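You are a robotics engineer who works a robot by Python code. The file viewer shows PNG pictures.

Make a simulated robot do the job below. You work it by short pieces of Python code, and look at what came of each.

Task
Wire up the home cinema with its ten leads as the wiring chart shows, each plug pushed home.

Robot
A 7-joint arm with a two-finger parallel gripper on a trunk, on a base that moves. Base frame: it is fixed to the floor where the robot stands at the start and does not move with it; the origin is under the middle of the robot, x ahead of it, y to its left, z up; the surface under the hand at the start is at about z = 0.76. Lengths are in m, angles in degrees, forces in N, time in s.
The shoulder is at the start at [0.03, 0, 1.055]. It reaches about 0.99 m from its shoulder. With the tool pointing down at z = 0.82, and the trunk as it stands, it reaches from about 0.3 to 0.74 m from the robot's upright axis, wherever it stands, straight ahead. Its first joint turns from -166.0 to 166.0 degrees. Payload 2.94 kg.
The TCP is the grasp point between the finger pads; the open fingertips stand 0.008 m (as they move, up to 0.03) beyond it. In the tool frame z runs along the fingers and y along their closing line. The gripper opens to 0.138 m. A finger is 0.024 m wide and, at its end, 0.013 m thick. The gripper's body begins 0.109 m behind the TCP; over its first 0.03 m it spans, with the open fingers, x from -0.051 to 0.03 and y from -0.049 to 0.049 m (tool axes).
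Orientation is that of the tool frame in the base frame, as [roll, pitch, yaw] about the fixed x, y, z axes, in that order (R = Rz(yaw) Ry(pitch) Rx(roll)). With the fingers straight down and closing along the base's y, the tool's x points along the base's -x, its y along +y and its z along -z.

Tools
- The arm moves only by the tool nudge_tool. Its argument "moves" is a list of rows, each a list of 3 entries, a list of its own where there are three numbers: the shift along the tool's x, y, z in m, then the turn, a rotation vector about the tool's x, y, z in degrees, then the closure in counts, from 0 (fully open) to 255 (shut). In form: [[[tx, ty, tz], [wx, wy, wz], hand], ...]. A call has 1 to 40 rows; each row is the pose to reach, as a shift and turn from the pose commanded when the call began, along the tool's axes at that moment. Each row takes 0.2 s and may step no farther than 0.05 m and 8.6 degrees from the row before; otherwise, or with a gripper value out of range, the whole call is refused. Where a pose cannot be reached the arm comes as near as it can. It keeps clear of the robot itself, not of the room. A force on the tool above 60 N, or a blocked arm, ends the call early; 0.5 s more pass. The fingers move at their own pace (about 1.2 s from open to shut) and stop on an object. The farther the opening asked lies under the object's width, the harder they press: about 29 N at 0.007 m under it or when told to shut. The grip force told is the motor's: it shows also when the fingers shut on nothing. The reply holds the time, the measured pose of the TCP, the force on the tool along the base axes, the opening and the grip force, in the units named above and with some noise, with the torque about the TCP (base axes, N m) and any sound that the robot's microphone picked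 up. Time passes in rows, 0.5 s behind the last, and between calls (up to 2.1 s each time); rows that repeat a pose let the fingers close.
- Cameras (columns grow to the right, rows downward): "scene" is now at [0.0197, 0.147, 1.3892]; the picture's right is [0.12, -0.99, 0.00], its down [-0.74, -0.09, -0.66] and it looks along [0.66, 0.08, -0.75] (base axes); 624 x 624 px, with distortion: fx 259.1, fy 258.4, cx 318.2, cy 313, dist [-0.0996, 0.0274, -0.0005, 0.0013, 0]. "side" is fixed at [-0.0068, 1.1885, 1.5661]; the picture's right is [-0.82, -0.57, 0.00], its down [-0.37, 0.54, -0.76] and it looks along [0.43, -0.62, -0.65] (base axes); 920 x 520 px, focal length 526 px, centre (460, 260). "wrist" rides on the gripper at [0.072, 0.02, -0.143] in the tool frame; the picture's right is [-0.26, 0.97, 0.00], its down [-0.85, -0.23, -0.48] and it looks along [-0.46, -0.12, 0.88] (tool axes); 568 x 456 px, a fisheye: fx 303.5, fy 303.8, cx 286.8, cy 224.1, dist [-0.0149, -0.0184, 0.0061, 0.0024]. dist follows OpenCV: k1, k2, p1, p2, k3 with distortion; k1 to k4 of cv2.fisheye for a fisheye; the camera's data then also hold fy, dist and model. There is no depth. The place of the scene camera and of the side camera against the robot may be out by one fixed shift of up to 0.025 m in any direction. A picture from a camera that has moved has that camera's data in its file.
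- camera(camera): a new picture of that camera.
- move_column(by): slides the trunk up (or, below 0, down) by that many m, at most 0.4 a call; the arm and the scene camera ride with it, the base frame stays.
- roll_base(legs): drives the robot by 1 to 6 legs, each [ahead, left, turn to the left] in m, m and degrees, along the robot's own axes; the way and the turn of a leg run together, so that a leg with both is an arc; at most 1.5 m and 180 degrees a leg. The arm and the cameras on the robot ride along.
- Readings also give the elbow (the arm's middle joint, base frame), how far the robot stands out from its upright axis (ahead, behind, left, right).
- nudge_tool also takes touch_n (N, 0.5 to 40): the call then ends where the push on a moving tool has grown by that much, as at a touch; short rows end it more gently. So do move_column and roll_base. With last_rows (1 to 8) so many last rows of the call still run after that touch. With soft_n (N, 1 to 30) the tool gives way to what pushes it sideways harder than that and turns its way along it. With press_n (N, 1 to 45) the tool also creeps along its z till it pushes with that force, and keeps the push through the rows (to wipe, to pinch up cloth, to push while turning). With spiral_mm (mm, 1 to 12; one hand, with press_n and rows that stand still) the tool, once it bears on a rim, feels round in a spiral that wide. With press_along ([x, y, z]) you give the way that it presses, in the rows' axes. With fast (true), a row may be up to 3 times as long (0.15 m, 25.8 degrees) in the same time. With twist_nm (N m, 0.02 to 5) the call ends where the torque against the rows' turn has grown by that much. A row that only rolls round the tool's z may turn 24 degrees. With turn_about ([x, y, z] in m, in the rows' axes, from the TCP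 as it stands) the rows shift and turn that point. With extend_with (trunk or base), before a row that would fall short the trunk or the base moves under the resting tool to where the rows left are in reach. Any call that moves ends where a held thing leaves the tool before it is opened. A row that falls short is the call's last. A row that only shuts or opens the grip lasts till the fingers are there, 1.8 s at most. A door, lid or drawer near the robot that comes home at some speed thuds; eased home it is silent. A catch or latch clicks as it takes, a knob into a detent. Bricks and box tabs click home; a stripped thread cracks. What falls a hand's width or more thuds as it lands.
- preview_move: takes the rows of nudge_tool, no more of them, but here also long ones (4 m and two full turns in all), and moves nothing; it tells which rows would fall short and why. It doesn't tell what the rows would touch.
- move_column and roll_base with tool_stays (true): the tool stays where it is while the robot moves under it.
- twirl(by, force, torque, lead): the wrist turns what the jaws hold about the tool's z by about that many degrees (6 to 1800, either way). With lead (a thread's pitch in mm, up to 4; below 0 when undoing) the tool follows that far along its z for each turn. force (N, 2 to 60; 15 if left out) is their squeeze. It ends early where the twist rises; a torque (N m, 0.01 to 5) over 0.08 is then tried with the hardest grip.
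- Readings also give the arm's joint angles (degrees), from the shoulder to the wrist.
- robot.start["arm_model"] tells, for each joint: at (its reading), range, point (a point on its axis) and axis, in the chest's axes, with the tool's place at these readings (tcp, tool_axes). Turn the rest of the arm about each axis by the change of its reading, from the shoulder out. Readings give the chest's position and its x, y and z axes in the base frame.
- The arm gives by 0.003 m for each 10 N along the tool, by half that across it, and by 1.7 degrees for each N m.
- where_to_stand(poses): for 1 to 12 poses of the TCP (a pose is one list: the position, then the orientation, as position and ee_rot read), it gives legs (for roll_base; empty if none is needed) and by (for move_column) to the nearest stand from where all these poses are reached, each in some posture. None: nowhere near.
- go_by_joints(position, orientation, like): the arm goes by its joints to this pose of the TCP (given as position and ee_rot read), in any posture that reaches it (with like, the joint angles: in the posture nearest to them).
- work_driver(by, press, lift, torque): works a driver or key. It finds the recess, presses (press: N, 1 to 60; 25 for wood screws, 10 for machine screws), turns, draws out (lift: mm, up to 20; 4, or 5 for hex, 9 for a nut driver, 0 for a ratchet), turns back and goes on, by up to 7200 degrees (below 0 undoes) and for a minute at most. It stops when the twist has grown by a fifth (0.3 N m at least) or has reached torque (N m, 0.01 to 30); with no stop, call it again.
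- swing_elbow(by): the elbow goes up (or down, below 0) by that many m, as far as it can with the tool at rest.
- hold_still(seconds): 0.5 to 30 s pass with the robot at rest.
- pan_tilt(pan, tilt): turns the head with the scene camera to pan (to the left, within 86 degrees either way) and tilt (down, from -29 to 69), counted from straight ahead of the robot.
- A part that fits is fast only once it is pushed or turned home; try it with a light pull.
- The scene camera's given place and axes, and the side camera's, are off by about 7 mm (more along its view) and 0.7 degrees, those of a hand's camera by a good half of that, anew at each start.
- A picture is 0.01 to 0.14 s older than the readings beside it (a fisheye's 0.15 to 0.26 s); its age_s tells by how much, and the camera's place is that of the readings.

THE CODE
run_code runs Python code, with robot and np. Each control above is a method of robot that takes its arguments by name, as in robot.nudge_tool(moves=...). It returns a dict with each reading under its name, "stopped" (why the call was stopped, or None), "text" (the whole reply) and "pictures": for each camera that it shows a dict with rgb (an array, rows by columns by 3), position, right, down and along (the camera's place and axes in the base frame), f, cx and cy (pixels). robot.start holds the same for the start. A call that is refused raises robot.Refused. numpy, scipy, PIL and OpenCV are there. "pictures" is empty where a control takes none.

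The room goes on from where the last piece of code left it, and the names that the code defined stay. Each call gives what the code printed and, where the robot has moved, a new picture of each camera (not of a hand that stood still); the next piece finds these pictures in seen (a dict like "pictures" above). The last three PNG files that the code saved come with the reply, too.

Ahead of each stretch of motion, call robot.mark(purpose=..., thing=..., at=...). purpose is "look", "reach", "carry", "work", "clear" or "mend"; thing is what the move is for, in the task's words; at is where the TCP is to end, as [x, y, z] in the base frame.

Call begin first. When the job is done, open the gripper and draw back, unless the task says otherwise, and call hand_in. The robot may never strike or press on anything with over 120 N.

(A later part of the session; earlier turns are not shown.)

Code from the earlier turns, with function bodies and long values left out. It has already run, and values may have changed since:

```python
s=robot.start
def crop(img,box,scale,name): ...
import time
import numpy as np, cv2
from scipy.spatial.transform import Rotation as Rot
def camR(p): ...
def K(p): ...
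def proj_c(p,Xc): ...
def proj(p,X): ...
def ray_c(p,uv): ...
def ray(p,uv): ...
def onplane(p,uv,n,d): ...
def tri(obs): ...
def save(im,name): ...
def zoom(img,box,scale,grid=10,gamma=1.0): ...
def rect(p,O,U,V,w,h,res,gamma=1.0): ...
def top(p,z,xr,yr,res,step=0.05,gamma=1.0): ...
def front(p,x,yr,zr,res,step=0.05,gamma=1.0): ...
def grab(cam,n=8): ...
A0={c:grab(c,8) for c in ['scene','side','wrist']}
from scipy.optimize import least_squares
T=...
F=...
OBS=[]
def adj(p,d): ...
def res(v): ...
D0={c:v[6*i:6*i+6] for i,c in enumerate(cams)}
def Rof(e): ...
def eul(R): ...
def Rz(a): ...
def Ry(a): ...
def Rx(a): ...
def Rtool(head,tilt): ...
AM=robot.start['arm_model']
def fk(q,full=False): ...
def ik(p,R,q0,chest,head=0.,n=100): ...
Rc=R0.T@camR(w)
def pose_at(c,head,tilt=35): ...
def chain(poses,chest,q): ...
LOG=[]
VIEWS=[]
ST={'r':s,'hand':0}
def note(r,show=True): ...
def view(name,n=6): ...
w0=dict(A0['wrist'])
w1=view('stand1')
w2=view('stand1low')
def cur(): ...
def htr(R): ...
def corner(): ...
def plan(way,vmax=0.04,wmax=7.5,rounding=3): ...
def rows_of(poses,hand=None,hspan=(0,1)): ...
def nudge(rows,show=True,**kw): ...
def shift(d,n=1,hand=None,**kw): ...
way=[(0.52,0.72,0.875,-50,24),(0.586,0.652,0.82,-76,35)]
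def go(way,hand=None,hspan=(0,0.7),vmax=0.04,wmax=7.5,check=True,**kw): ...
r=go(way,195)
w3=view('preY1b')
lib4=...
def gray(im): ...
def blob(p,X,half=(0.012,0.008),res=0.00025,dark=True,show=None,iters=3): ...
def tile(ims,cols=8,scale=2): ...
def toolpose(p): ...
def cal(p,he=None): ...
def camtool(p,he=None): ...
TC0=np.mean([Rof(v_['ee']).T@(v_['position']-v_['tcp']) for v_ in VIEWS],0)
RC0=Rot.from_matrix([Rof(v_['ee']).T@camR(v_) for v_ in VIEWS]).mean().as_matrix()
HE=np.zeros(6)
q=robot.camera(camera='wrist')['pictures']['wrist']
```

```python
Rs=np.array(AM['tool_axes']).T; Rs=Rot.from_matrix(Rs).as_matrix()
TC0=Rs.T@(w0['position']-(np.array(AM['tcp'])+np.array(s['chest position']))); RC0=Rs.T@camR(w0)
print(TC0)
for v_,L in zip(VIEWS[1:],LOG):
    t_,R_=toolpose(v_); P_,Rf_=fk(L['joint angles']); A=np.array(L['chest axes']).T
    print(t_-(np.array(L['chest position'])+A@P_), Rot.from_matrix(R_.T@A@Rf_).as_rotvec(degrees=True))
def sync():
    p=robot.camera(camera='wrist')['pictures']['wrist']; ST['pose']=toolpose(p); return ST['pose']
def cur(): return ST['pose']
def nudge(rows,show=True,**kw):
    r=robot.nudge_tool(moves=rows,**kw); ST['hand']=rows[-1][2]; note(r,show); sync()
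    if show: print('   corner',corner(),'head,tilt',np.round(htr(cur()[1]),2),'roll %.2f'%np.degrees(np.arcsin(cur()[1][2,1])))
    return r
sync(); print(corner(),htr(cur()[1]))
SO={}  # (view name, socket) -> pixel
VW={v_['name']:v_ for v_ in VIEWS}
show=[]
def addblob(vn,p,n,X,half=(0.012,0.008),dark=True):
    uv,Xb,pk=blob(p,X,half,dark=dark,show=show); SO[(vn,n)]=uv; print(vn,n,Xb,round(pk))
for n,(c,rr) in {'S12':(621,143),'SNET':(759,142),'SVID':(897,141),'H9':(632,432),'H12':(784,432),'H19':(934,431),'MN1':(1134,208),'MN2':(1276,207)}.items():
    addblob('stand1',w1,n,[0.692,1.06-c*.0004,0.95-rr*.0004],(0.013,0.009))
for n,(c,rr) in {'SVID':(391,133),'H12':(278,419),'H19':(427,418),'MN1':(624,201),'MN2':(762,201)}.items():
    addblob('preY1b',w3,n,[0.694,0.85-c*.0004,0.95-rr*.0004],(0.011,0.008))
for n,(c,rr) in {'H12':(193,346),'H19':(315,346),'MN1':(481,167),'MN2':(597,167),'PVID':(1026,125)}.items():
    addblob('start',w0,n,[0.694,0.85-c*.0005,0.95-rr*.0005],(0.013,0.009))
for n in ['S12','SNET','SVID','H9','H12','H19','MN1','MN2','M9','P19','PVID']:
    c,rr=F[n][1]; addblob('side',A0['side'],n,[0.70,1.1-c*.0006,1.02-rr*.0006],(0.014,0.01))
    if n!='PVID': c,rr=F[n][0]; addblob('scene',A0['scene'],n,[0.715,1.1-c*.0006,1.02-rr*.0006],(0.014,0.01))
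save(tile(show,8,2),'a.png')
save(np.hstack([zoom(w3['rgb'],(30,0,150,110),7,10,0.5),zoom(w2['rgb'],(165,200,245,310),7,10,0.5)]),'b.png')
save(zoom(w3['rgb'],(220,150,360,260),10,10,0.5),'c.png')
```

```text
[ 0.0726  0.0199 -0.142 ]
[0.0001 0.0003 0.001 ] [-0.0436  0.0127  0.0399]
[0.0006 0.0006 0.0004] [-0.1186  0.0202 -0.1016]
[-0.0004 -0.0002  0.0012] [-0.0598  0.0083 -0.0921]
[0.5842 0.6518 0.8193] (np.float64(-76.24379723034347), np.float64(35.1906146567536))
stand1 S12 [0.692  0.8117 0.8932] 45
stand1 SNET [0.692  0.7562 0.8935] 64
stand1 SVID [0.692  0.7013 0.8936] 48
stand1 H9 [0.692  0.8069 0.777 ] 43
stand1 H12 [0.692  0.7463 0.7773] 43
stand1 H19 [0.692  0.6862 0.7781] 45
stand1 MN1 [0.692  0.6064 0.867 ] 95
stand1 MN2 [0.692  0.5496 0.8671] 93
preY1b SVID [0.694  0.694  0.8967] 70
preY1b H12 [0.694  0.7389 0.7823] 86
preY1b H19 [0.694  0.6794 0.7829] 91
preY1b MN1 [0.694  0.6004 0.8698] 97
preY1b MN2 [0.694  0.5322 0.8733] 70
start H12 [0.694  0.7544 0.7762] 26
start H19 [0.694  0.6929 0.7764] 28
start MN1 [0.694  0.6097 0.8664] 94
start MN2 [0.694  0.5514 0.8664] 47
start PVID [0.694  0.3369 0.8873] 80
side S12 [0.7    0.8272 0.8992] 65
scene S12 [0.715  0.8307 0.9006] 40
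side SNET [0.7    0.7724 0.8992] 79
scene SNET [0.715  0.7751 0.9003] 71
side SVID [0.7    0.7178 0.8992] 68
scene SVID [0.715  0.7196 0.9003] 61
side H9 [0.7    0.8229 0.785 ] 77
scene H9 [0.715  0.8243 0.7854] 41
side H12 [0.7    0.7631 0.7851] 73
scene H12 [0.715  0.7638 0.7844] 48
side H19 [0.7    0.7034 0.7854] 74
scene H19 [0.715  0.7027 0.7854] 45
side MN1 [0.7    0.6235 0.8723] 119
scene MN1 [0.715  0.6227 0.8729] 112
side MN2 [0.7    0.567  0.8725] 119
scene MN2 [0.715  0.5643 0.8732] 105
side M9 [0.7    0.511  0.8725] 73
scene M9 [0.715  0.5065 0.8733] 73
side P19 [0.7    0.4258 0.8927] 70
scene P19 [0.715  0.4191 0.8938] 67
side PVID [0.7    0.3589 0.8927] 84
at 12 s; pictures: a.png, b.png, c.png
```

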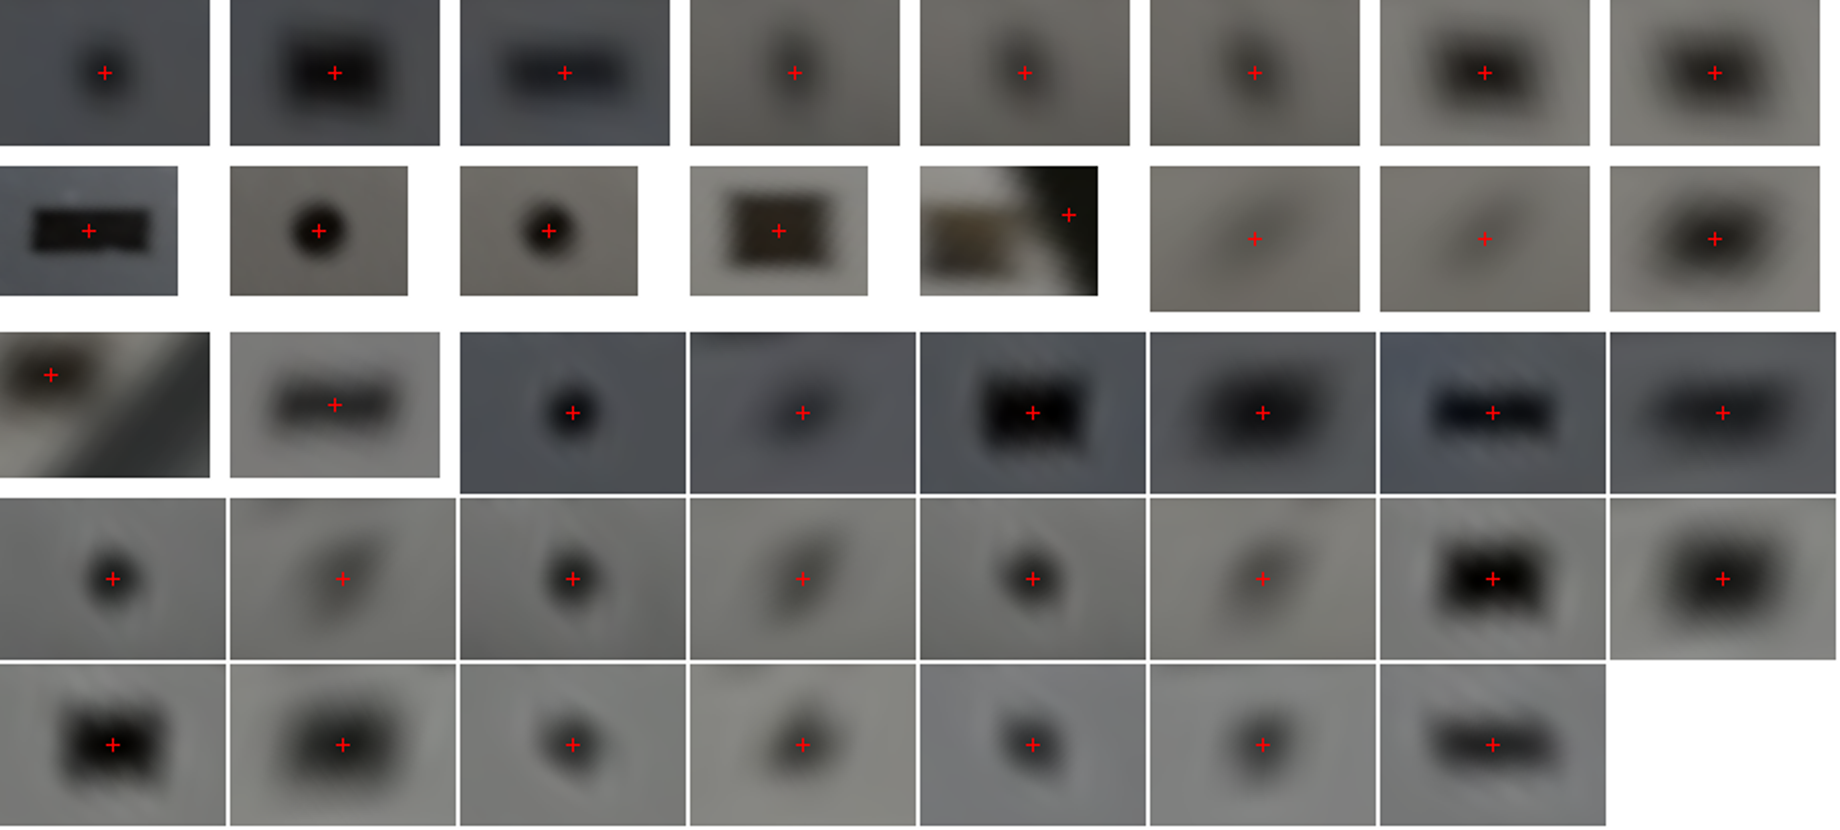

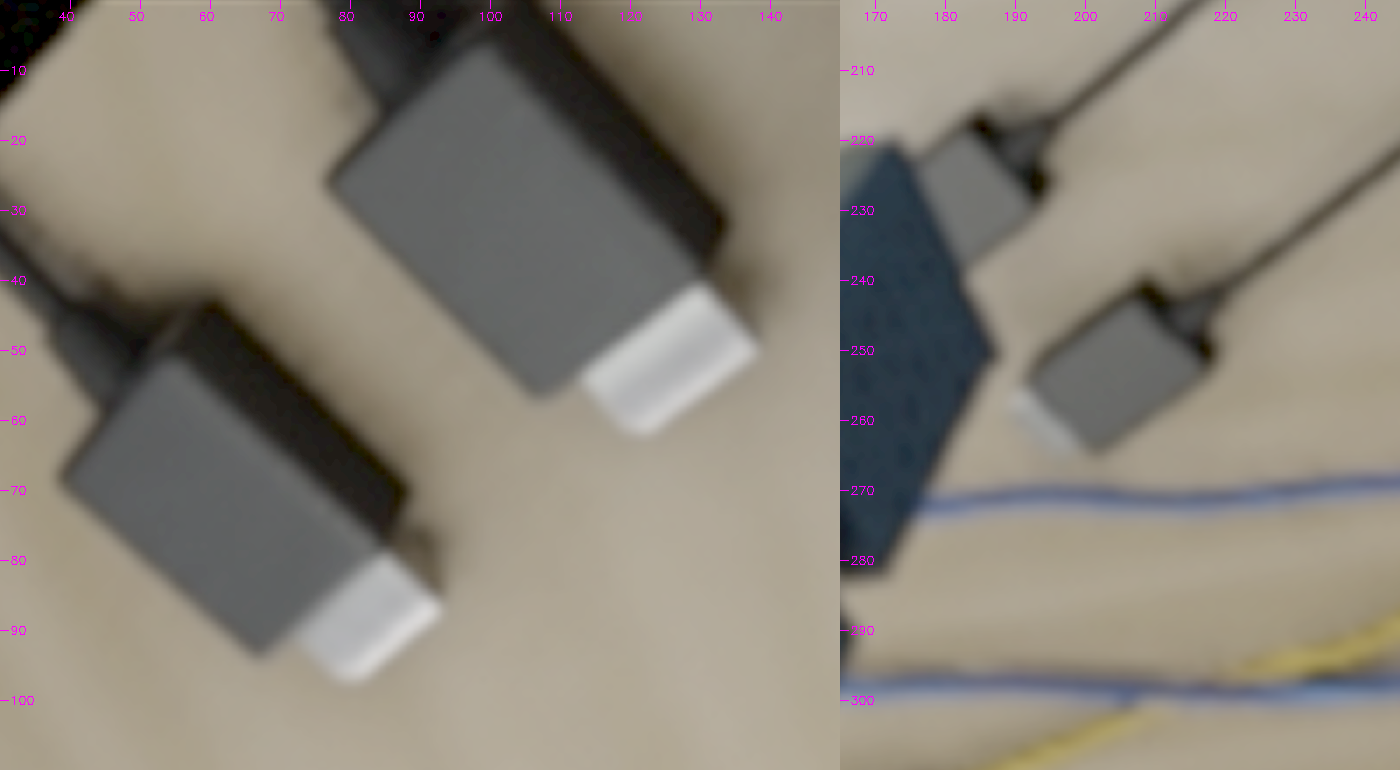

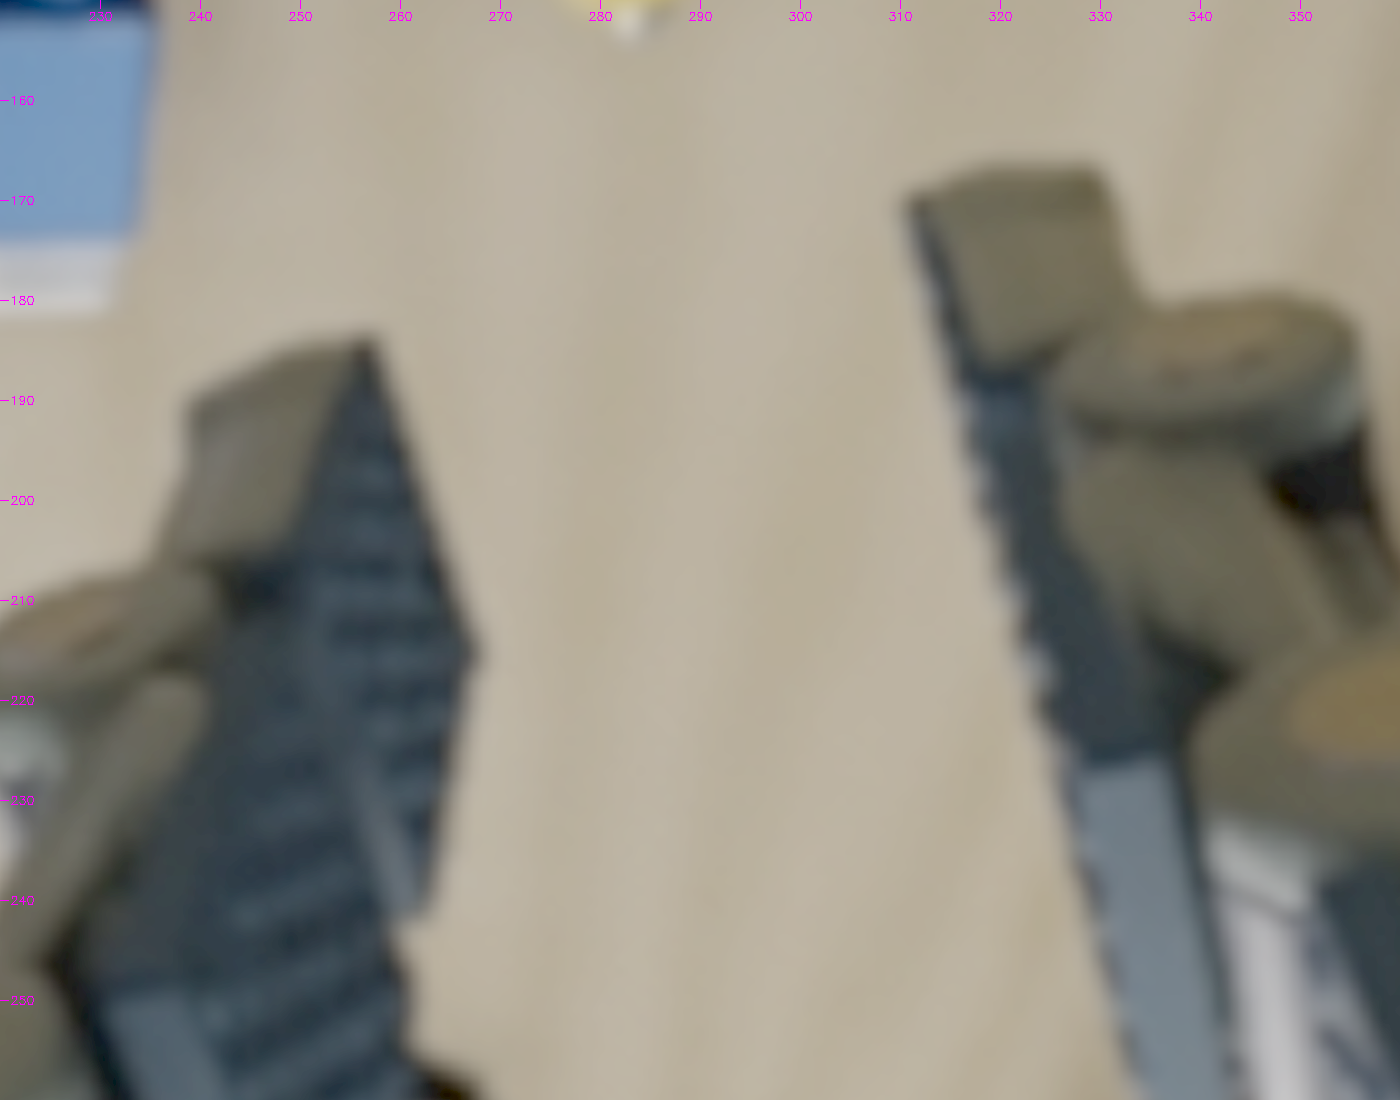

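```python
for k in [('preY1b','MN2'),('start','MN2')]: SO.pop(k,None)
FO=[((404,160),0.012,0.069,'o'),((407,198),-0.012,0.069,'o'),((173,219.5),0.012,-0.069,'o'),((188,250),-0.012,-0.069,'o'),
    ((310,169.5),0.012,0.0162,'c'),((257.5,183),0.012,-0.0162,'c'),((268,215),-0.012,-0.0162,'c')]
# plug body centres on the table
def addtop(vn,p,n,c,rr,z,xr1,yr1,res): SO[(vn,n)]=proj(p,[xr1-rr*res,yr1-c*res,z])
for n,(c,rr) in {'Y1a':(853,220),'Y1b':(922,303),'K1a':(700,500),'K1b':(733,577),'R1a':(218,431),'R1b':(196,519)}.items(): addtop('stand1',w1,'p'+n,c,rr,0.758,0.74,1.1,0.0005)
for n,(c,rr) in {'Y1a':(859,217),'Y1b':(929,299),'K1a':(704,496),'R1a':(225,424)}.items(): addtop('stand1low',w2,'p'+n,c,rr,0.758,0.74,1.1,0.0005)
for n,(c,rr) in {'Y1a':(623,356),'Y1b':(737,494),'K1a':(355,829),'K1b':(411,958),'B1a':(812,646),'B1b':(800,788)}.items(): addtop('preY1b',w3,'p'+n,c,rr,0.758,0.74,0.85,0.0003)
for n,c,uv in OBS:
    if n in T and n!='card': SO[({'wrist':'start'}.get(c,c),'p'+n)]=uv
FIX={'side':A0['side'],'scene':A0['scene']}
def bundle(verbose=True,vsig=(0.0003,0.03)):
    global HE,MAP,BA
    VW={v_['name']:v_ for v_ in VIEWS}
    cnt={}
    for (vn,n) in SO: cnt[n]=cnt.get(n,0)+1
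    nm=[n for n in cnt if cnt[n]>=2]
    vs=sorted({vn for vn,n in SO if vn in VW})
    base={**{k:adj(FIX[k],D0[k]) for k in FIX},**{k:cal(VW[k]) for k in vs}}
    X0=np.array([tri([(base[vn],uv) for (vn,m),uv in SO.items() if m==n])[0] for n in nm])
    byv={vn:([nm.index(n) for (a,n) in SO if a==vn and n in nm],np.array([uv for (a,n),uv in SO.items() if a==vn and n in nm])) for vn in base}
    sig={vn:np.array([(0.9 if nm[i][0]=='p' else 0.25) for i in byv[vn][0]])[:,None] for vn in base}
    isp=np.array([n[0]=='p' for n in nm]); nv=len(vs)
    def res(v):
        he=v[:6]; X=v[22+6*nv:].reshape(-1,3); out=[]
        C={'side':adj(FIX['side'],v[6:12]),'scene':adj(FIX['scene'],v[12:18])}
        for i,k in enumerate(vs): C[k]=adj(cal(VW[k],he),v[22+6*i:28+6*i])
        for vn in C: out.append(((proj(C[vn],X[byv[vn][0]])-byv[vn][1])/sig[vn]).ravel())
        ct=camtool(w0,he)
        for uv,x,y,k in FO: out.append((proj(ct,[x,y,v[18] if k=='o' else v[19]])-uv)/0.7)
        out+= [he[:3]/0.003,he[3:]/np.radians(0.35),v[6:9]/0.015,v[9:12]/0.012,v[12:15]/0.015,v[15:18]/0.012,[(v[18]-0.008)/0.0005,(v[19]-0.029)/0.003]]
        out.append((X[isp,2]-v[20]-0.006)/0.0007); out.append((X[~isp,0]-v[21])/0.0005)
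        d=v[22:22+6*nv].reshape(-1,6); out+=[(d[:,:3]/vsig[0]).ravel(),(d[:,3:]/np.radians(vsig[1])).ravel()]
        return np.concatenate(out)
    sol=least_squares(res,np.r_[HE,D0['side'],D0['scene'],0.008,0.029,0.755,0.693,np.zeros(6*nv),X0.ravel()],loss='soft_l1',x_scale=0.001)
    v=sol.x; sd=np.sqrt(np.diag(np.linalg.inv(sol.jac.T@sol.jac)))
    HE=v[:6].copy(); D0['side']=v[6:12].copy(); D0['scene']=v[12:18].copy()
    MAP=dict(zip(nm,v[22+6*nv:].reshape(-1,3))); SD=dict(zip(nm,sd[22+6*nv:].reshape(-1,3)))
    BA=dict(tip=v[19],table=v[20],panel=v[21])
    print('HE',HE[:3]*1e3,np.degrees(HE[3:]),'sd',sd[:3]*1e3,np.degrees(sd[3:6])); print('tips,table,panel',v[18:22],sd[18:22],'rms',np.sqrt(np.mean(sol.fun**2)))
    if verbose:
        for n in nm: print(n,MAP[n],np.round(SD[n]*1e3,1))
        for i,k in enumerate(vs):
            C=adj(cal(VW[k]),v[22+6*i:28+6*i]); e=proj(C,np.array([MAP[nm[j]] for j in byv[k][0]]))-byv[k][1]
            print(k,np.round(v[22+6*i:25+6*i]*1e3,2),{nm[j]:tuple(float(x) for x in np.round(ee,1)) for j,ee in zip(byv[k][0],e)})
        ct=camtool(w0); print([np.round(proj(ct,[x,y,v[18] if k=='o' else v[19]])-uv,1) for uv,x,y,k in FO])
bundle()
```

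```text
HE [-0.9989 -0.4201 -5.1393] [ 0.3428 -0.1955  0.2773] sd [0.3938 0.4222 0.8422] [0.08   0.0843 0.0696]
tips,table,panel [0.0077 0.0289 0.7619 0.6929] [0.0006 0.0012 0.0009 0.0006] rms 0.6028743921969246
S12 [0.693  0.8055 0.9012] [0.7 0.9 1. ]
SNET [0.693  0.7502 0.9014] [0.7 0.9 0.9]
SVID [0.6928 0.6952 0.9017] [0.7 0.8 0.7]
H9 [0.6928 0.8004 0.7869] [0.7 0.9 1.2]
H12 [0.6928 0.7399 0.787 ] [0.7 0.8 0.9]
H19 [0.6927 0.6799 0.7874] [0.6 0.9 0.9]
MN1 [0.6929 0.5999 0.8748] [0.5 0.9 0.7]
MN2 [0.693  0.5428 0.8751] [0.7 1.  0.9]
PVID [0.6933 0.3319 0.8954] [0.7 0.7 1. ]
M9 [0.6931 0.4862 0.8749] [0.7 1.  1.1]
P19 [0.6931 0.4002 0.8954] [0.7 1.1 1.1]
pY1a [0.6293 0.6689 0.7682] [0.8 1.1 1.1]
pY1b [0.5886 0.6356 0.7681] [0.8 1.2 1.1]
pK1a [0.4917 0.7468 0.7674] [0.7 0.9 1.1]
pK1b [0.4536 0.7304 0.7674] [0.9 1.1 1.1]
pR1a [0.5261 0.9831 0.7678] [1.3 1.1 1.1]
pR1b [0.4813 0.9944 0.7678] [1.5 1.5 1.1]
pB1a [0.5446 0.6141 0.7682] [0.8 1.3 1.1]
pB1b [0.5031 0.6173 0.768 ] [0.8 1.2 1. ]
pR2a [0.3767 0.3091 0.7678] [1.4 1.3 1.1]
pR2b [0.3349 0.3079 0.7678] [1.5 1.4 1.1]
pK2b [0.5201 0.3474 0.7678] [1.5 1.4 1.1]
pK2a [0.5535 0.3727 0.7679] [2.2 2.3 1.1]
pB2a [0.4717 0.1197 0.7679] [1.5 1.4 1.1]
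pB2b [0.4341 0.1003 0.768 ] [1.4 1.5 1.1]
pY2a [ 0.4231 -0.0395  0.768 ] [1.5 1.7 1.1]
pY2b [ 0.3919 -0.0105  0.7679] [1.4 1.6 1.1]
pY3a [0.5718 0.0079 0.7679] [1.7 1.7 1.1]
pY3b [ 0.5931 -0.0265  0.7679] [1.9 2.  1.1]
pK3a [ 0.4904 -0.1844  0.768 ] [1.7 2.3 1.2]
pK3b [ 0.453  -0.2028  0.7679] [1.7 2.4 1.1]
preY1b [0.15 0.45 0.05] {'SVID': (0.0, -0.0), 'H12': (0.0, -0.1), 'H19': (0.0, -0.0), 'MN1': (0.1, 0.0), 'pY1a': (0.0, -0.4), 'pY1b': (-0.5, -0.1), 'pK1a': (-0.0, 0.9), 'pK1b': (-0.1, 1.0), 'pB1a': (0.1, -0.3), 'pB1b': (0.1, 0.0)}
stand1 [ 0.1  -1.71  0.06] {'S12': (-0.2, 0.1), 'SNET': (-0.0, -0.0), 'SVID': (-0.1, -0.0), 'H9': (-0.1, 0.4), 'H12': (-0.1, 0.3), 'H19': (-0.0, 0.1), 'MN1': (0.0, -0.2), 'MN2': (0.0, -0.1), 'pY1a': (0.3, -0.3), 'pY1b': (0.8, -0.1), 'pK1a': (1.1, 0.1), 'pK1b': (1.1, 0.3), 'pR1a': (-0.5, 0.3), 'pR1b': (-0.5, -0.4)}
stand1low [-0.04  0.05 -0.06] {'pY1a': (-0.1, -0.1), 'pY1b': (0.6, -0.2), 'pK1a': (0.2, 0.0), 'pR1a': (-0.0, -0.8)}
start [-0.25  0.   -0.05] {'H12': (0.0, 0.1), 'H19': (0.0, 0.1), 'MN1': (-0.0, -0.1), 'PVID': (0.0, -0.1), 'pR2a': (-0.1, -0.5), 'pR2b': (-0.3, -0.5), 'pK2b': (0.1, -0.4), 'pY1a': (-0.4, 0.1), 'pY1b': (-0.8, 0.6), 'pB1a': (-0.8, -0.6), 'pB1b': (-0.1, -0.7), 'pK1a': (1.2, -0.4), 'pK1b': (0.8, -0.1), 'pB2a': (-0.1, -0.3), 'pB2b': (0.1, -0.2), 'pY2a': (0.2, 0.1), 'pY2b': (0.0, -0.1), 'pY3a': (-0.2, 0.1), 'pY3b': (-0.4, -0.2), 'pK3a': (0.1, 0.1), 'pK3b': (-0.5, 0.1)}
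[array([-1.5,  0.2]), array([-0.1,  0.4]), array([ 0.3, -0.8]), array([1. , 0.8]), array([-1.3, -0.1]), array([ 0.5, -0.3]), array([1.2, 0.8])]
at 12 s; pictures: none, as the robot has not moved
```

```python
lib5='''
from scipy.spatial import ConvexHull
from scipy.special import erf
from scipy.optimize import least_squares
def cyl(x0,x1,r0,r1=None,n=20):
    r1=r0 if r1 is None else r1; a=np.arange(n)*2*np.pi/n
    return np.vstack([np.c_[np.full(n,x0),r0*np.cos(a),r0*np.sin(a)],np.c_[np.full(n,x1),r1*np.cos(a),r1*np.sin(a)]])
def box(x0,x1,w,h): return np.array([[x,sy*w/2,sz*h/2] for x in (x0,x1) for sy,sz in ((1,1),(-1,1),(-1,-1),(1,-1))])
DIM={'Y':dict(L=0.030,w=0.012,h=0.012,nl=0.010,nw=0.0055,nh=0.0055,round=1,bl=0.012),
     'R':dict(L=0.030,w=0.012,h=0.012,nl=0.014,nw=0.0035,nh=0.0035,round=1,bl=0.012),
     'B':dict(L=0.026,w=0.014,h=0.012,nl=0.014,nw=0.0117,nh=0.008,round=0,bl=0.012),
     'K':dict(L=0.030,w=0.020,h=0.011,nl=0.010,nw=0.014,nh=0.0045,round=0,bl=0.012)}
def parts(d):
    body=cyl(-d['L'],0,d['w']/2) if d['round'] else box(-d['L'],0,d['w'],d['h'])
    nose=cyl(0,d['nl'],d['nw']/2) if d['round'] else box(0,d['nl'],d['nw'],d['nh'])
    return body,nose,cyl(-d['L']-d['bl'],-d['L'],0.0028,0.0042)
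def score(im,k):
    f=im.astype(float)+3; R,G,B=f[...,0],f[...,1],f[...,2]; S=R+G+B
    if k=='Y': return (R+G-2*B)/S
    if k=='R': return (2*R-G-B)/S
    if k=='B': return (B-R)/S
    return -np.log(S)
def sdf(uv,G):
    H=ConvexHull(uv).equations
    return (G@H[:,:2].T+H[:,2]).max(-1)
def soft(d,s): return 0.5*(1-erf(d/(s*1.414)))
def plugR(h,pitch=0,roll=0): return Rz(h)@Ry(-pitch)@Rx(roll)
def overlay(p,k,pos,R,scale=8,pad=18,gamma=0.7,extra=[]):
    P3=[pos+q@R.T for q in parts(DIM[k])]; uv=[proj(p,q) for q in P3]; al=np.vstack(uv)
    x0,y0=(al.min(0)-pad).astype(int); x1,y1=(al.max(0)+pad).astype(int)
    im=zoom(p['rgb'],(x0,y0,x1,y1),scale,10,gamma)
    for u,c in zip(uv,[(0,255,0),(255,0,0),(0,200,255)]):
        U=(u-[x0,y0])*scale; n=len(U)//2
        for Q in (U[ConvexHull(U).vertices],U[:n],U[n:]): cv2.polylines(im,[np.round(Q).astype(np.int32)],True,c,1,cv2.LINE_AA)
    for X in extra: cv2.drawMarker(im,tuple(int(a) for a in (proj(p,X)-[x0,y0])*scale),(255,0,255),cv2.MARKER_CROSS,9,1)
    return im
def plugres(p,k,d,pos,R,st):
    b,n,t=[proj(p,pos+q@R.T) for q in parts(d)]
    if 'G' not in st:
        al=np.vstack([b,t]); x0,y0=np.maximum((al.min(0)-8).astype(int),0); x1,y1=np.minimum((al.max(0)+9).astype(int),p['rgb'].shape[1::-1])
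        G=np.stack(np.meshgrid(np.arange(x0,x1),np.arange(y0,y1)),-1).reshape(-1,2)
        S=cv2.GaussianBlur(score(p['rgb'],k),(0,0),0.5)[G[:,1],G[:,0]]; db=sdf(b,G)
        rad=-db.min(); m=(db<5)&(sdf(t,G)>1.5)
        fg=np.median(S[db<-0.5*rad]); bg=np.median(S[m&(db>3)])
        st['G']=G[m]; st['S']=np.clip((S[m]-bg)/(fg-bg),0,1)
    return soft(sdf(b,st['G']),st.get('sig',1.1))-st['S']
def fitplug(p,k,c,h,z=None,iters=3):
    """c: guess of the body's middle (x,y); returns the body's front centre and heading"""
    d=DIM[k]; z=(TABLE+d['h']/2) if z is None else z
    v=np.r_[np.array(c[:2])+Rz(h)[:2,0]*d['L']/2,h]
    for it in range(iters):
        st={'sig':1.1 if it else 2.0}
        sol=least_squares(lambda v:plugres(p,k,d,np.r_[v[:2],z],plugR(v[2]),st),v,x_scale=[0.001,0.001,2],diff_step=None,loss='soft_l1',f_scale=0.2); v=sol.x
    return np.r_[v[:2],z],v[2],np.sqrt(np.mean(sol.fun**2))
'''
open('lib5.py','w').write(lib5); exec(lib5)
TABLE=0.762
c3=cal(w3); ims=[]
for k,n,h in [('Y','pY1a',-87),('Y','pY1b',-76),('B','pB1a',-100),('B','pB1b',-100),('K','pK1a',-68),('K','pK1b',-68)]:
    pos,hh,e=fitplug(c3,k,MAP[n],h); print(n,pos,hh,e); ims.append(overlay(c3,k,pos,plugR(hh),7,10))
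save(tile(ims,3,1),'a.png')
```

```text
pY1a [0.63   0.6558 0.768 ] -87.74301594473644 0.12027339248069006
pY1b [0.5921 0.6236 0.768 ] -77.4871087542036 0.16618549984750158
pB1a [0.5418 0.601  0.768 ] -101.43178679587963 0.10648645979805164
pB1b [0.5013 0.6034 0.768 ] -99.78734098051524 0.12226870934497583
pK1a [0.4995 0.7342 0.7675] -67.92226723665155 0.28608528017871254
pK1b [0.4611 0.7177 0.7675] -68.74365616548005 0.21271247065685192
at 12 s; pictures: a.png
```

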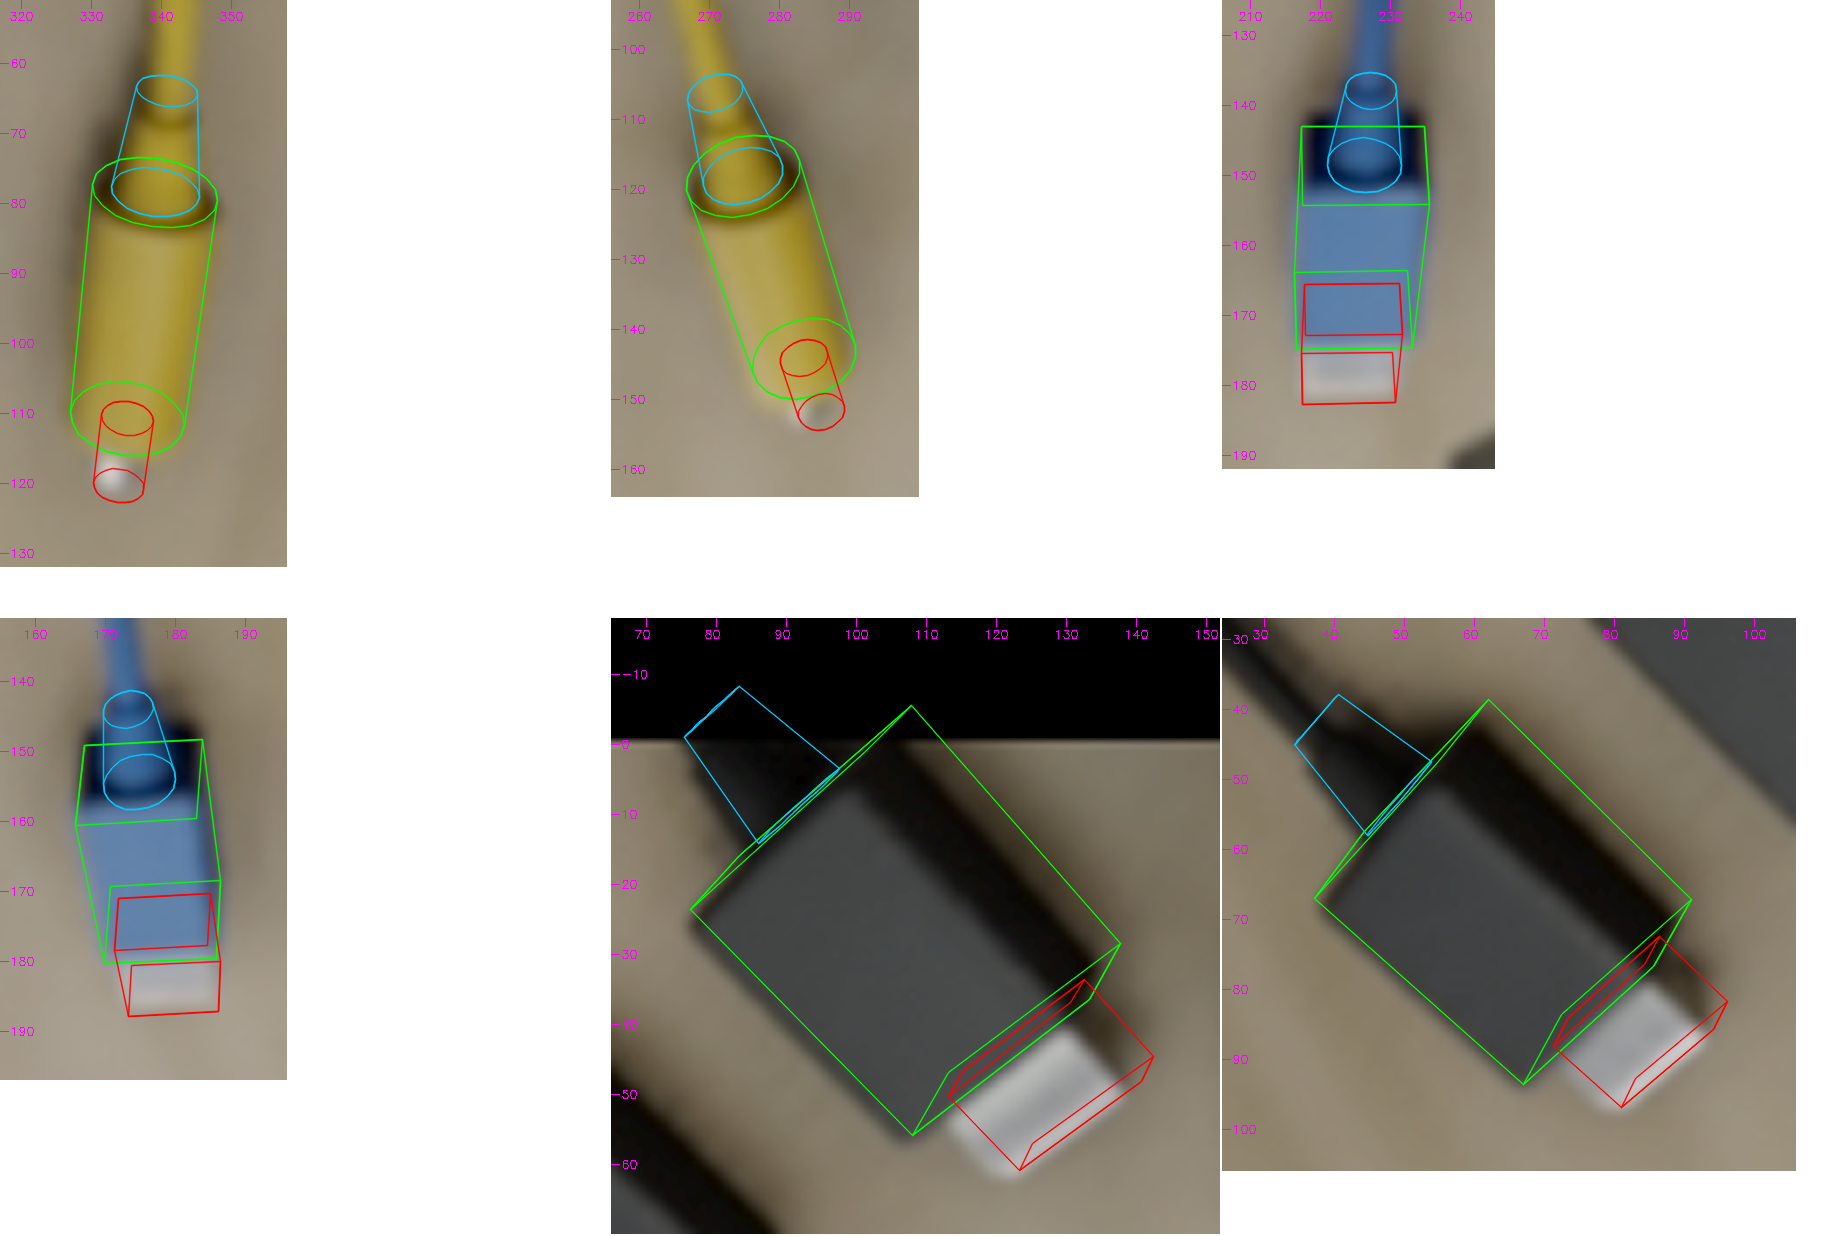

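```python
lib6='''
def layers(p,d,pos,R,G,sig,table=True):
    b3,n3,t3=[pos+q@R.T for q in parts(d)]; b,n,t=[proj(p,q) for q in (b3,n3,t3)]
    cp=(p['position']-pos)@R   # camera in the plug frame
    a0,a1=proj(p,pos-R[:,0]*d['L']),proj(p,pos); ax=(a1-a0)/np.linalg.norm(a1-a0); nr=np.array([-ax[1],ax[0]])
    lat=(G-a1)@nr; hw=np.abs((b-a1)@nr).max(); u=np.clip(lat/hw,-1,1); al=(G-a1)@ax/30
    one=np.ones(len(G)); S=lambda uv:soft(sdf(uv,G),sig)
    bg=[one,al,lat/30]
    if table:
        f=b3.copy(); f[:,2]=pos[2]-d['h']/2
        if d['round']: f=(f-pos)@R; f[:,1]*=0.6; f=pos+f@R.T
        ds=np.maximum(sdf(proj(p,f),G),0); bg+=[np.exp(-ds/2.5),np.exp(-ds/7)]
    un=np.clip(lat/max(np.abs((n-a1)@nr).max(),1),-1,1)
    Ln=[(S(n),[one,un,un*un] if d['round'] else [one])]
    ut=np.clip(lat/max(np.abs((t-a1)@nr).max(),1),-1,1); Lt=[(S(t),[one,ut,ut*ut])]
    m=len(b)//2; Lb=[(S(b),[one,u,u*u,u**3] if d['round'] else [one])]
    def face(uv):
        try: return [(S(uv),[one])]
        except Exception: return [(0*one,[one])]
    fs=G.shape and layers.faces
    if 'rear' in fs: Lb+=face(b[:m])
    if 'front' in fs: Lb+=face(b[m:])
    if 'left' in fs: Lb+=face(b[[0,3,4,7]])
    if 'right' in fs: Lb+=face(b[[1,2,5,6]])
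    seq=([] if 'front' in fs else Ln)+([] if 'rear' in fs else Lt)+Lb+(Ln if 'front' in fs else [])+(Lt if 'rear' in fs else [])
    A=np.array(bg).T
    for a,B in seq: A=np.hstack([A*(1-a[:,None]),np.array(B).T*a[:,None]])
    return A
def prep(p,d,pos,R,pad=5,mask=None):
    b,n,t=[proj(p,pos+q@R.T) for q in parts(d)]; al=np.vstack([b,n,t])
    x0,y0=np.maximum((al.min(0)-pad-1).astype(int),1); x1,y1=np.minimum((al.max(0)+pad+2).astype(int),np.array(p['rgb'].shape[1::-1])-1)
    G=np.stack(np.meshgrid(np.arange(x0,x1),np.arange(y0,y1)),-1).reshape(-1,2)
    cab=proj(p,pos+cyl(-d['L']-d['bl']-0.02,-d['L']-d['bl']+0.002,0.004)@R.T)
    m=(np.minimum(np.minimum(sdf(b,G),sdf(n,G)),sdf(t,G)+2)<pad)&((sdf(cab,G)>1)|(sdf(b,G)<1))
    if mask is not None: m&=mask(G)
    G=G[m]; cp=(p['position']-pos)@R; fs=[]
    if cp[0]<-d['L']-0.01: fs.append('rear')
    if cp[0]>0.01: fs.append('front')
    if not d['round']:
        if cp[1]>d['w']/2+0.01: fs.append('left')
        if cp[1]<-d['w']/2-0.01: fs.append('right')
    return dict(G=G.astype(float),I=255*(p['rgb'][G[:,1],G[:,0]]/255.)**0.8,fs=fs)
def sres(p,d,pos,R,st,sig=1.0,table=True):
    layers.faces=st['fs']; A=layers(p,d,pos,R,st['G'],sig,table)
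    c=np.linalg.solve(A.T@A+1e-2*np.eye(A.shape[1]),A.T@st['I']); st['fit']=A@c
    return (st['fit']-st['I']).ravel()
def fit2(p,k,pos,h,free=(),d=None):
    d=dict(DIM[k] if d is None else d); free=list(free)
    v=np.r_[pos[:2]*1e3,h,[d[f]*1e3 for f in free]]
    def un(v):
        dd=dict(d); dd.update({f:x/1e3 for f,x in zip(free,v[3:])})
        if dd['round']: dd['h']=dd['w']; dd['nh']=dd['nw']
        return dd,np.r_[v[:2]/1e3,TABLE+dd['h']/2],plugR(v[2])
    for sig in (1.6,1.0):
        st=prep(p,*un(v))
        sol=least_squares(lambda v:sres(p,*un(v),st,sig),v,diff_step=1e-5,loss='soft_l1',f_scale=6,max_nfev=25); v=sol.x
    dd,pos,R=un(v)
    return pos,v[2],np.sqrt(np.mean(sol.fun**2)),dd
'''
open('lib6.py','w').write(lib6); exec(lib6)
for k in DIM: DIM[k]['bl']=0.009
ims=[]; PL={}
t=time.time()
for k,n,h in [('Y','pY1a',-87),('Y','pY1b',-76),('B','pB1a',-100),('B','pB1b',-100),('K','pK1a',-68),('K','pK1b',-68)]:
    pos,hh,e=fitplug(c3,k,MAP[n],h)
    pos,hh,e,dd=fit2(c3,k,pos,hh,['L','w','nl','nw']+([] if k=='Y' else ['h']))
    print(n,pos,round(hh,1),round(e,1),{a:round(b*1e3,1) for a,b in dd.items()}); old=DIM[k]; DIM[k]=dd; ims.append(overlay(c3,k,pos,plugR(hh),7,10)); DIM[k]=old; PL[n]=(pos,hh)
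print(time.time()-t)
for cc in (cal(w1),cal(w2)):
  for k,n,h in [('Y','pY1a',-87),('Y','pY1b',-76),('K','pK1a',-68),('R','pR1a',52)]:
    pos,hh,e=fitplug(cc,k,MAP[n],h)
    pos,hh,e,dd=fit2(cc,k,pos,hh,['L','w','nl'])
    print(n,pos,round(hh,1),round(e,1),{a:round(b*1e3,1) for a,b in dd.items()})
save(tile(ims,3,1),'a.png')
```

```text
pY1a [0.6298 0.6555 0.7679] -88.1 5.0 {'L': np.float64(29.6), 'w': np.float64(11.9), 'h': np.float64(11.9), 'nl': np.float64(8.7), 'nw': np.float64(3.6), 'nh': np.float64(3.6), 'round': 1000.0, 'bl': 9.0}
pY1b [0.5914 0.6228 0.768 ] -78.9 4.2 {'L': np.float64(29.2), 'w': np.float64(11.9), 'h': np.float64(11.9), 'nl': np.float64(8.0), 'nw': np.float64(4.4), 'nh': np.float64(4.4), 'round': 1000.0, 'bl': 9.0}
pB1a [0.5419 0.6015 0.768 ] -101.2 5.6 {'L': np.float64(28.3), 'w': np.float64(13.8), 'h': np.float64(11.9), 'nl': np.float64(13.2), 'nw': np.float64(11.8), 'nh': 8.0, 'round': 0.0, 'bl': 9.0}
pB1b [0.5016 0.6038 0.7678] -99.8 6.2 {'L': np.float64(28.7), 'w': np.float64(13.4), 'h': np.float64(11.6), 'nl': np.float64(13.0), 'nw': np.float64(12.4), 'nh': 8.0, 'round': 0.0, 'bl': 9.0}
pK1a [0.4974 0.7328 0.7676] -69.3 8.8 {'L': np.float64(29.3), 'w': np.float64(19.4), 'h': np.float64(11.2), 'nl': np.float64(10.2), 'nw': np.float64(10.9), 'nh': 4.5, 'round': 0.0, 'bl': 9.0}
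pK1b [0.4593 0.7161 0.7669] -69.7 12.5 {'L': np.float64(29.9), 'w': np.float64(19.7), 'h': np.float64(9.8), 'nl': np.float64(10.7), 'nw': np.float64(9.1), 'nh': 4.5, 'round': 0.0, 'bl': 9.0}
7.338370084762573
pY1a [0.6285 0.6582 0.7674] -90.8 4.3 {'L': np.float64(28.0), 'w': np.float64(10.9), 'h': np.float64(10.9), 'nl': np.float64(17.4), 'nw': 5.5, 'nh': 5.5, 'round': 1000.0, 'bl': 9.0}
pY1b [0.5775 0.6482 0.7809] -72.7 14.2 {'L': np.float64(19.6), 'w': np.float64(37.7), 'h': np.float64(37.7), 'nl': np.float64(27.8), 'nw': 5.5, 'nh': 5.5, 'round': 1000.0, 'bl': 9.0}
pK1a [0.4952 0.7357 0.7675] -68.0 7.0 {'L': np.float64(29.2), 'w': np.float64(17.6), 'h': 11.0, 'nl': np.float64(7.7), 'nw': 14.0, 'nh': 4.5, 'round': 0.0, 'bl': 9.0}
pR1a [0.5285 0.996  0.7694] 58.1 4.2 {'L': np.float64(27.5), 'w': np.float64(14.8), 'h': np.float64(14.8), 'nl': np.float64(11.5), 'nw': 3.5, 'nh': 3.5, 'round': 1000.0, 'bl': 9.0}
pY1a [0.6301 0.6563 0.7676] -85.6 4.6 {'L': np.float64(29.3), 'w': np.float64(11.2), 'h': np.float64(11.2), 'nl': np.float64(8.6), 'nw': 5.5, 'nh': 5.5, 'round': 1000.0, 'bl': 9.0}
pY1b [0.582  0.6353 0.7758] -66.4 13.2 {'L': np.float64(28.9), 'w': np.float64(27.6), 'h': np.float64(27.6), 'nl': np.float64(27.0), 'nw': 5.5, 'nh': 5.5, 'round': 1000.0, 'bl': 9.0}
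pK1a [0.4961 0.7353 0.7675] -67.1 14.8 {'L': np.float64(29.0), 'w': np.float64(19.5), 'h': 11.0, 'nl': np.float64(30.2), 'nw': 14.0, 'nh': 4.5, 'round': 0.0, 'bl': 9.0}
pR1a [0.5279 0.9921 0.7695] 56.7 4.9 {'L': np.float64(26.4), 'w': np.float64(15.1), 'h': np.float64(15.1), 'nl': np.float64(13.3), 'nw': 3.5, 'nh': 3.5, 'round': 1000.0, 'bl': 9.0}
at 12 s; pictures: a.png
```

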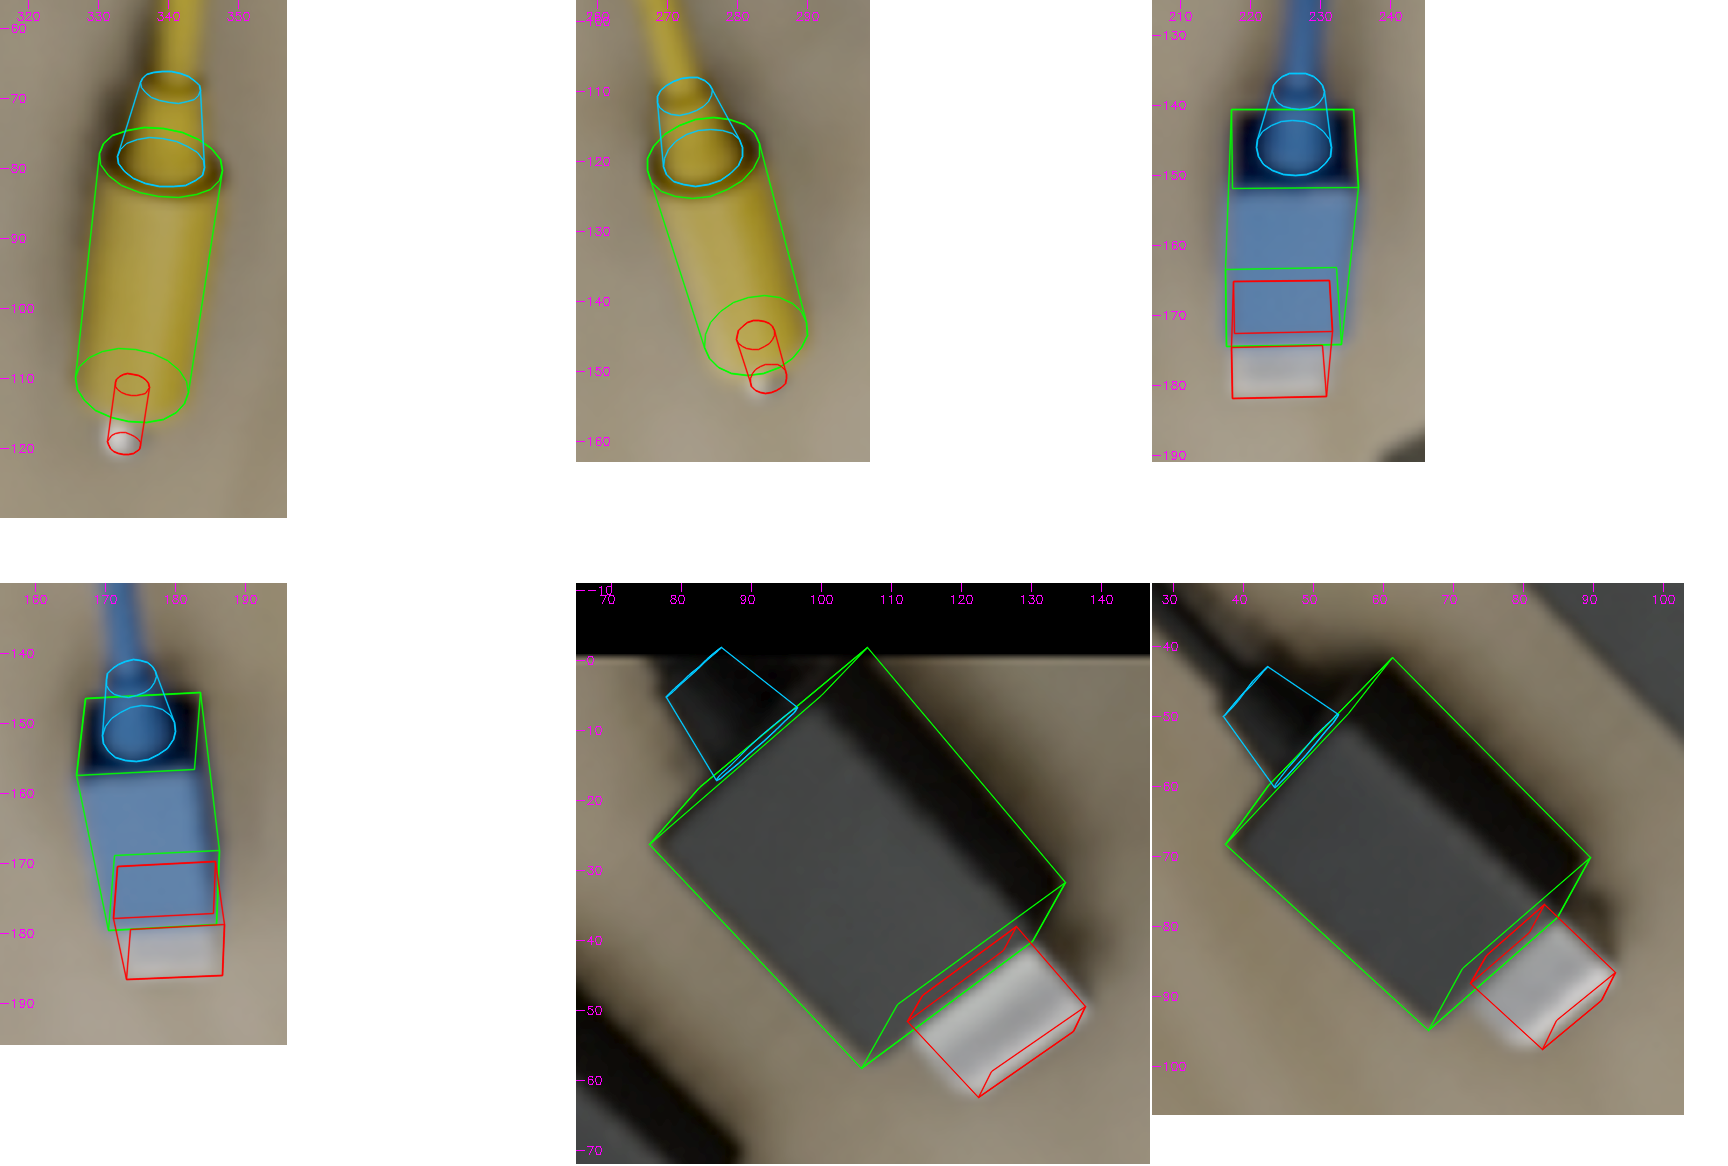

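```python
DIM['Y'].update(L=0.030,w=0.012,h=0.012,nl=0.009,nw=0.0055,nh=0.0055)
DIM['B'].update(L=0.0285,w=0.014,h=0.012,nl=0.0135)
DIM['K'].update(L=0.030,w=0.020,h=0.011,nl=0.010)
pos,hh,e,dd=fit2(c3,'Y',*PL['pY1b']); print(pos,hh,e)
BACK=0.0235
g=pos-Rz(hh)[:,0]*BACK
r=go([(g[0],g[1],0.79,hh,35),(g[0],g[1],0.7685,hh,35)],206,(0,0.5),vmax=0.02)
w4=view('atY1b',4)
c4=cal(w4); pos2,hh2,e,dd=fit2(c4,'Y',pos,hh); print(pos2,hh2,e)
save(overlay(c4,'Y',pos2,plugR(hh2),8,40),'a.png')
print('target',g)
```

```text
[0.5916 0.6221 0.768 ] -78.86338228874521 4.511865612925991
t 13.4 stop None pos [0.5867, 0.6518, 0.7992] rot [179.9, 34.9, 101.6] F [1.0, -0.6, -0.1] T [0.03, -0.03, 0.0] open 0.0264 0.0 q [-20.3, 39.6, -14.0, 80.6, -29.6, 62.8, 102.6]
   > joints allow a turn about the tool's z of: [120.0, -290.0]
   corner [0.5877 0.6462 0.7675] head,tilt [-78.34  34.97] roll 0.02
[0.5911 0.6236 0.768 ] -79.07230974789928 7.487943000428473
target [0.587  0.6452 0.768 ]
at 13 s; pictures: scene, wrist, side, a.png
```

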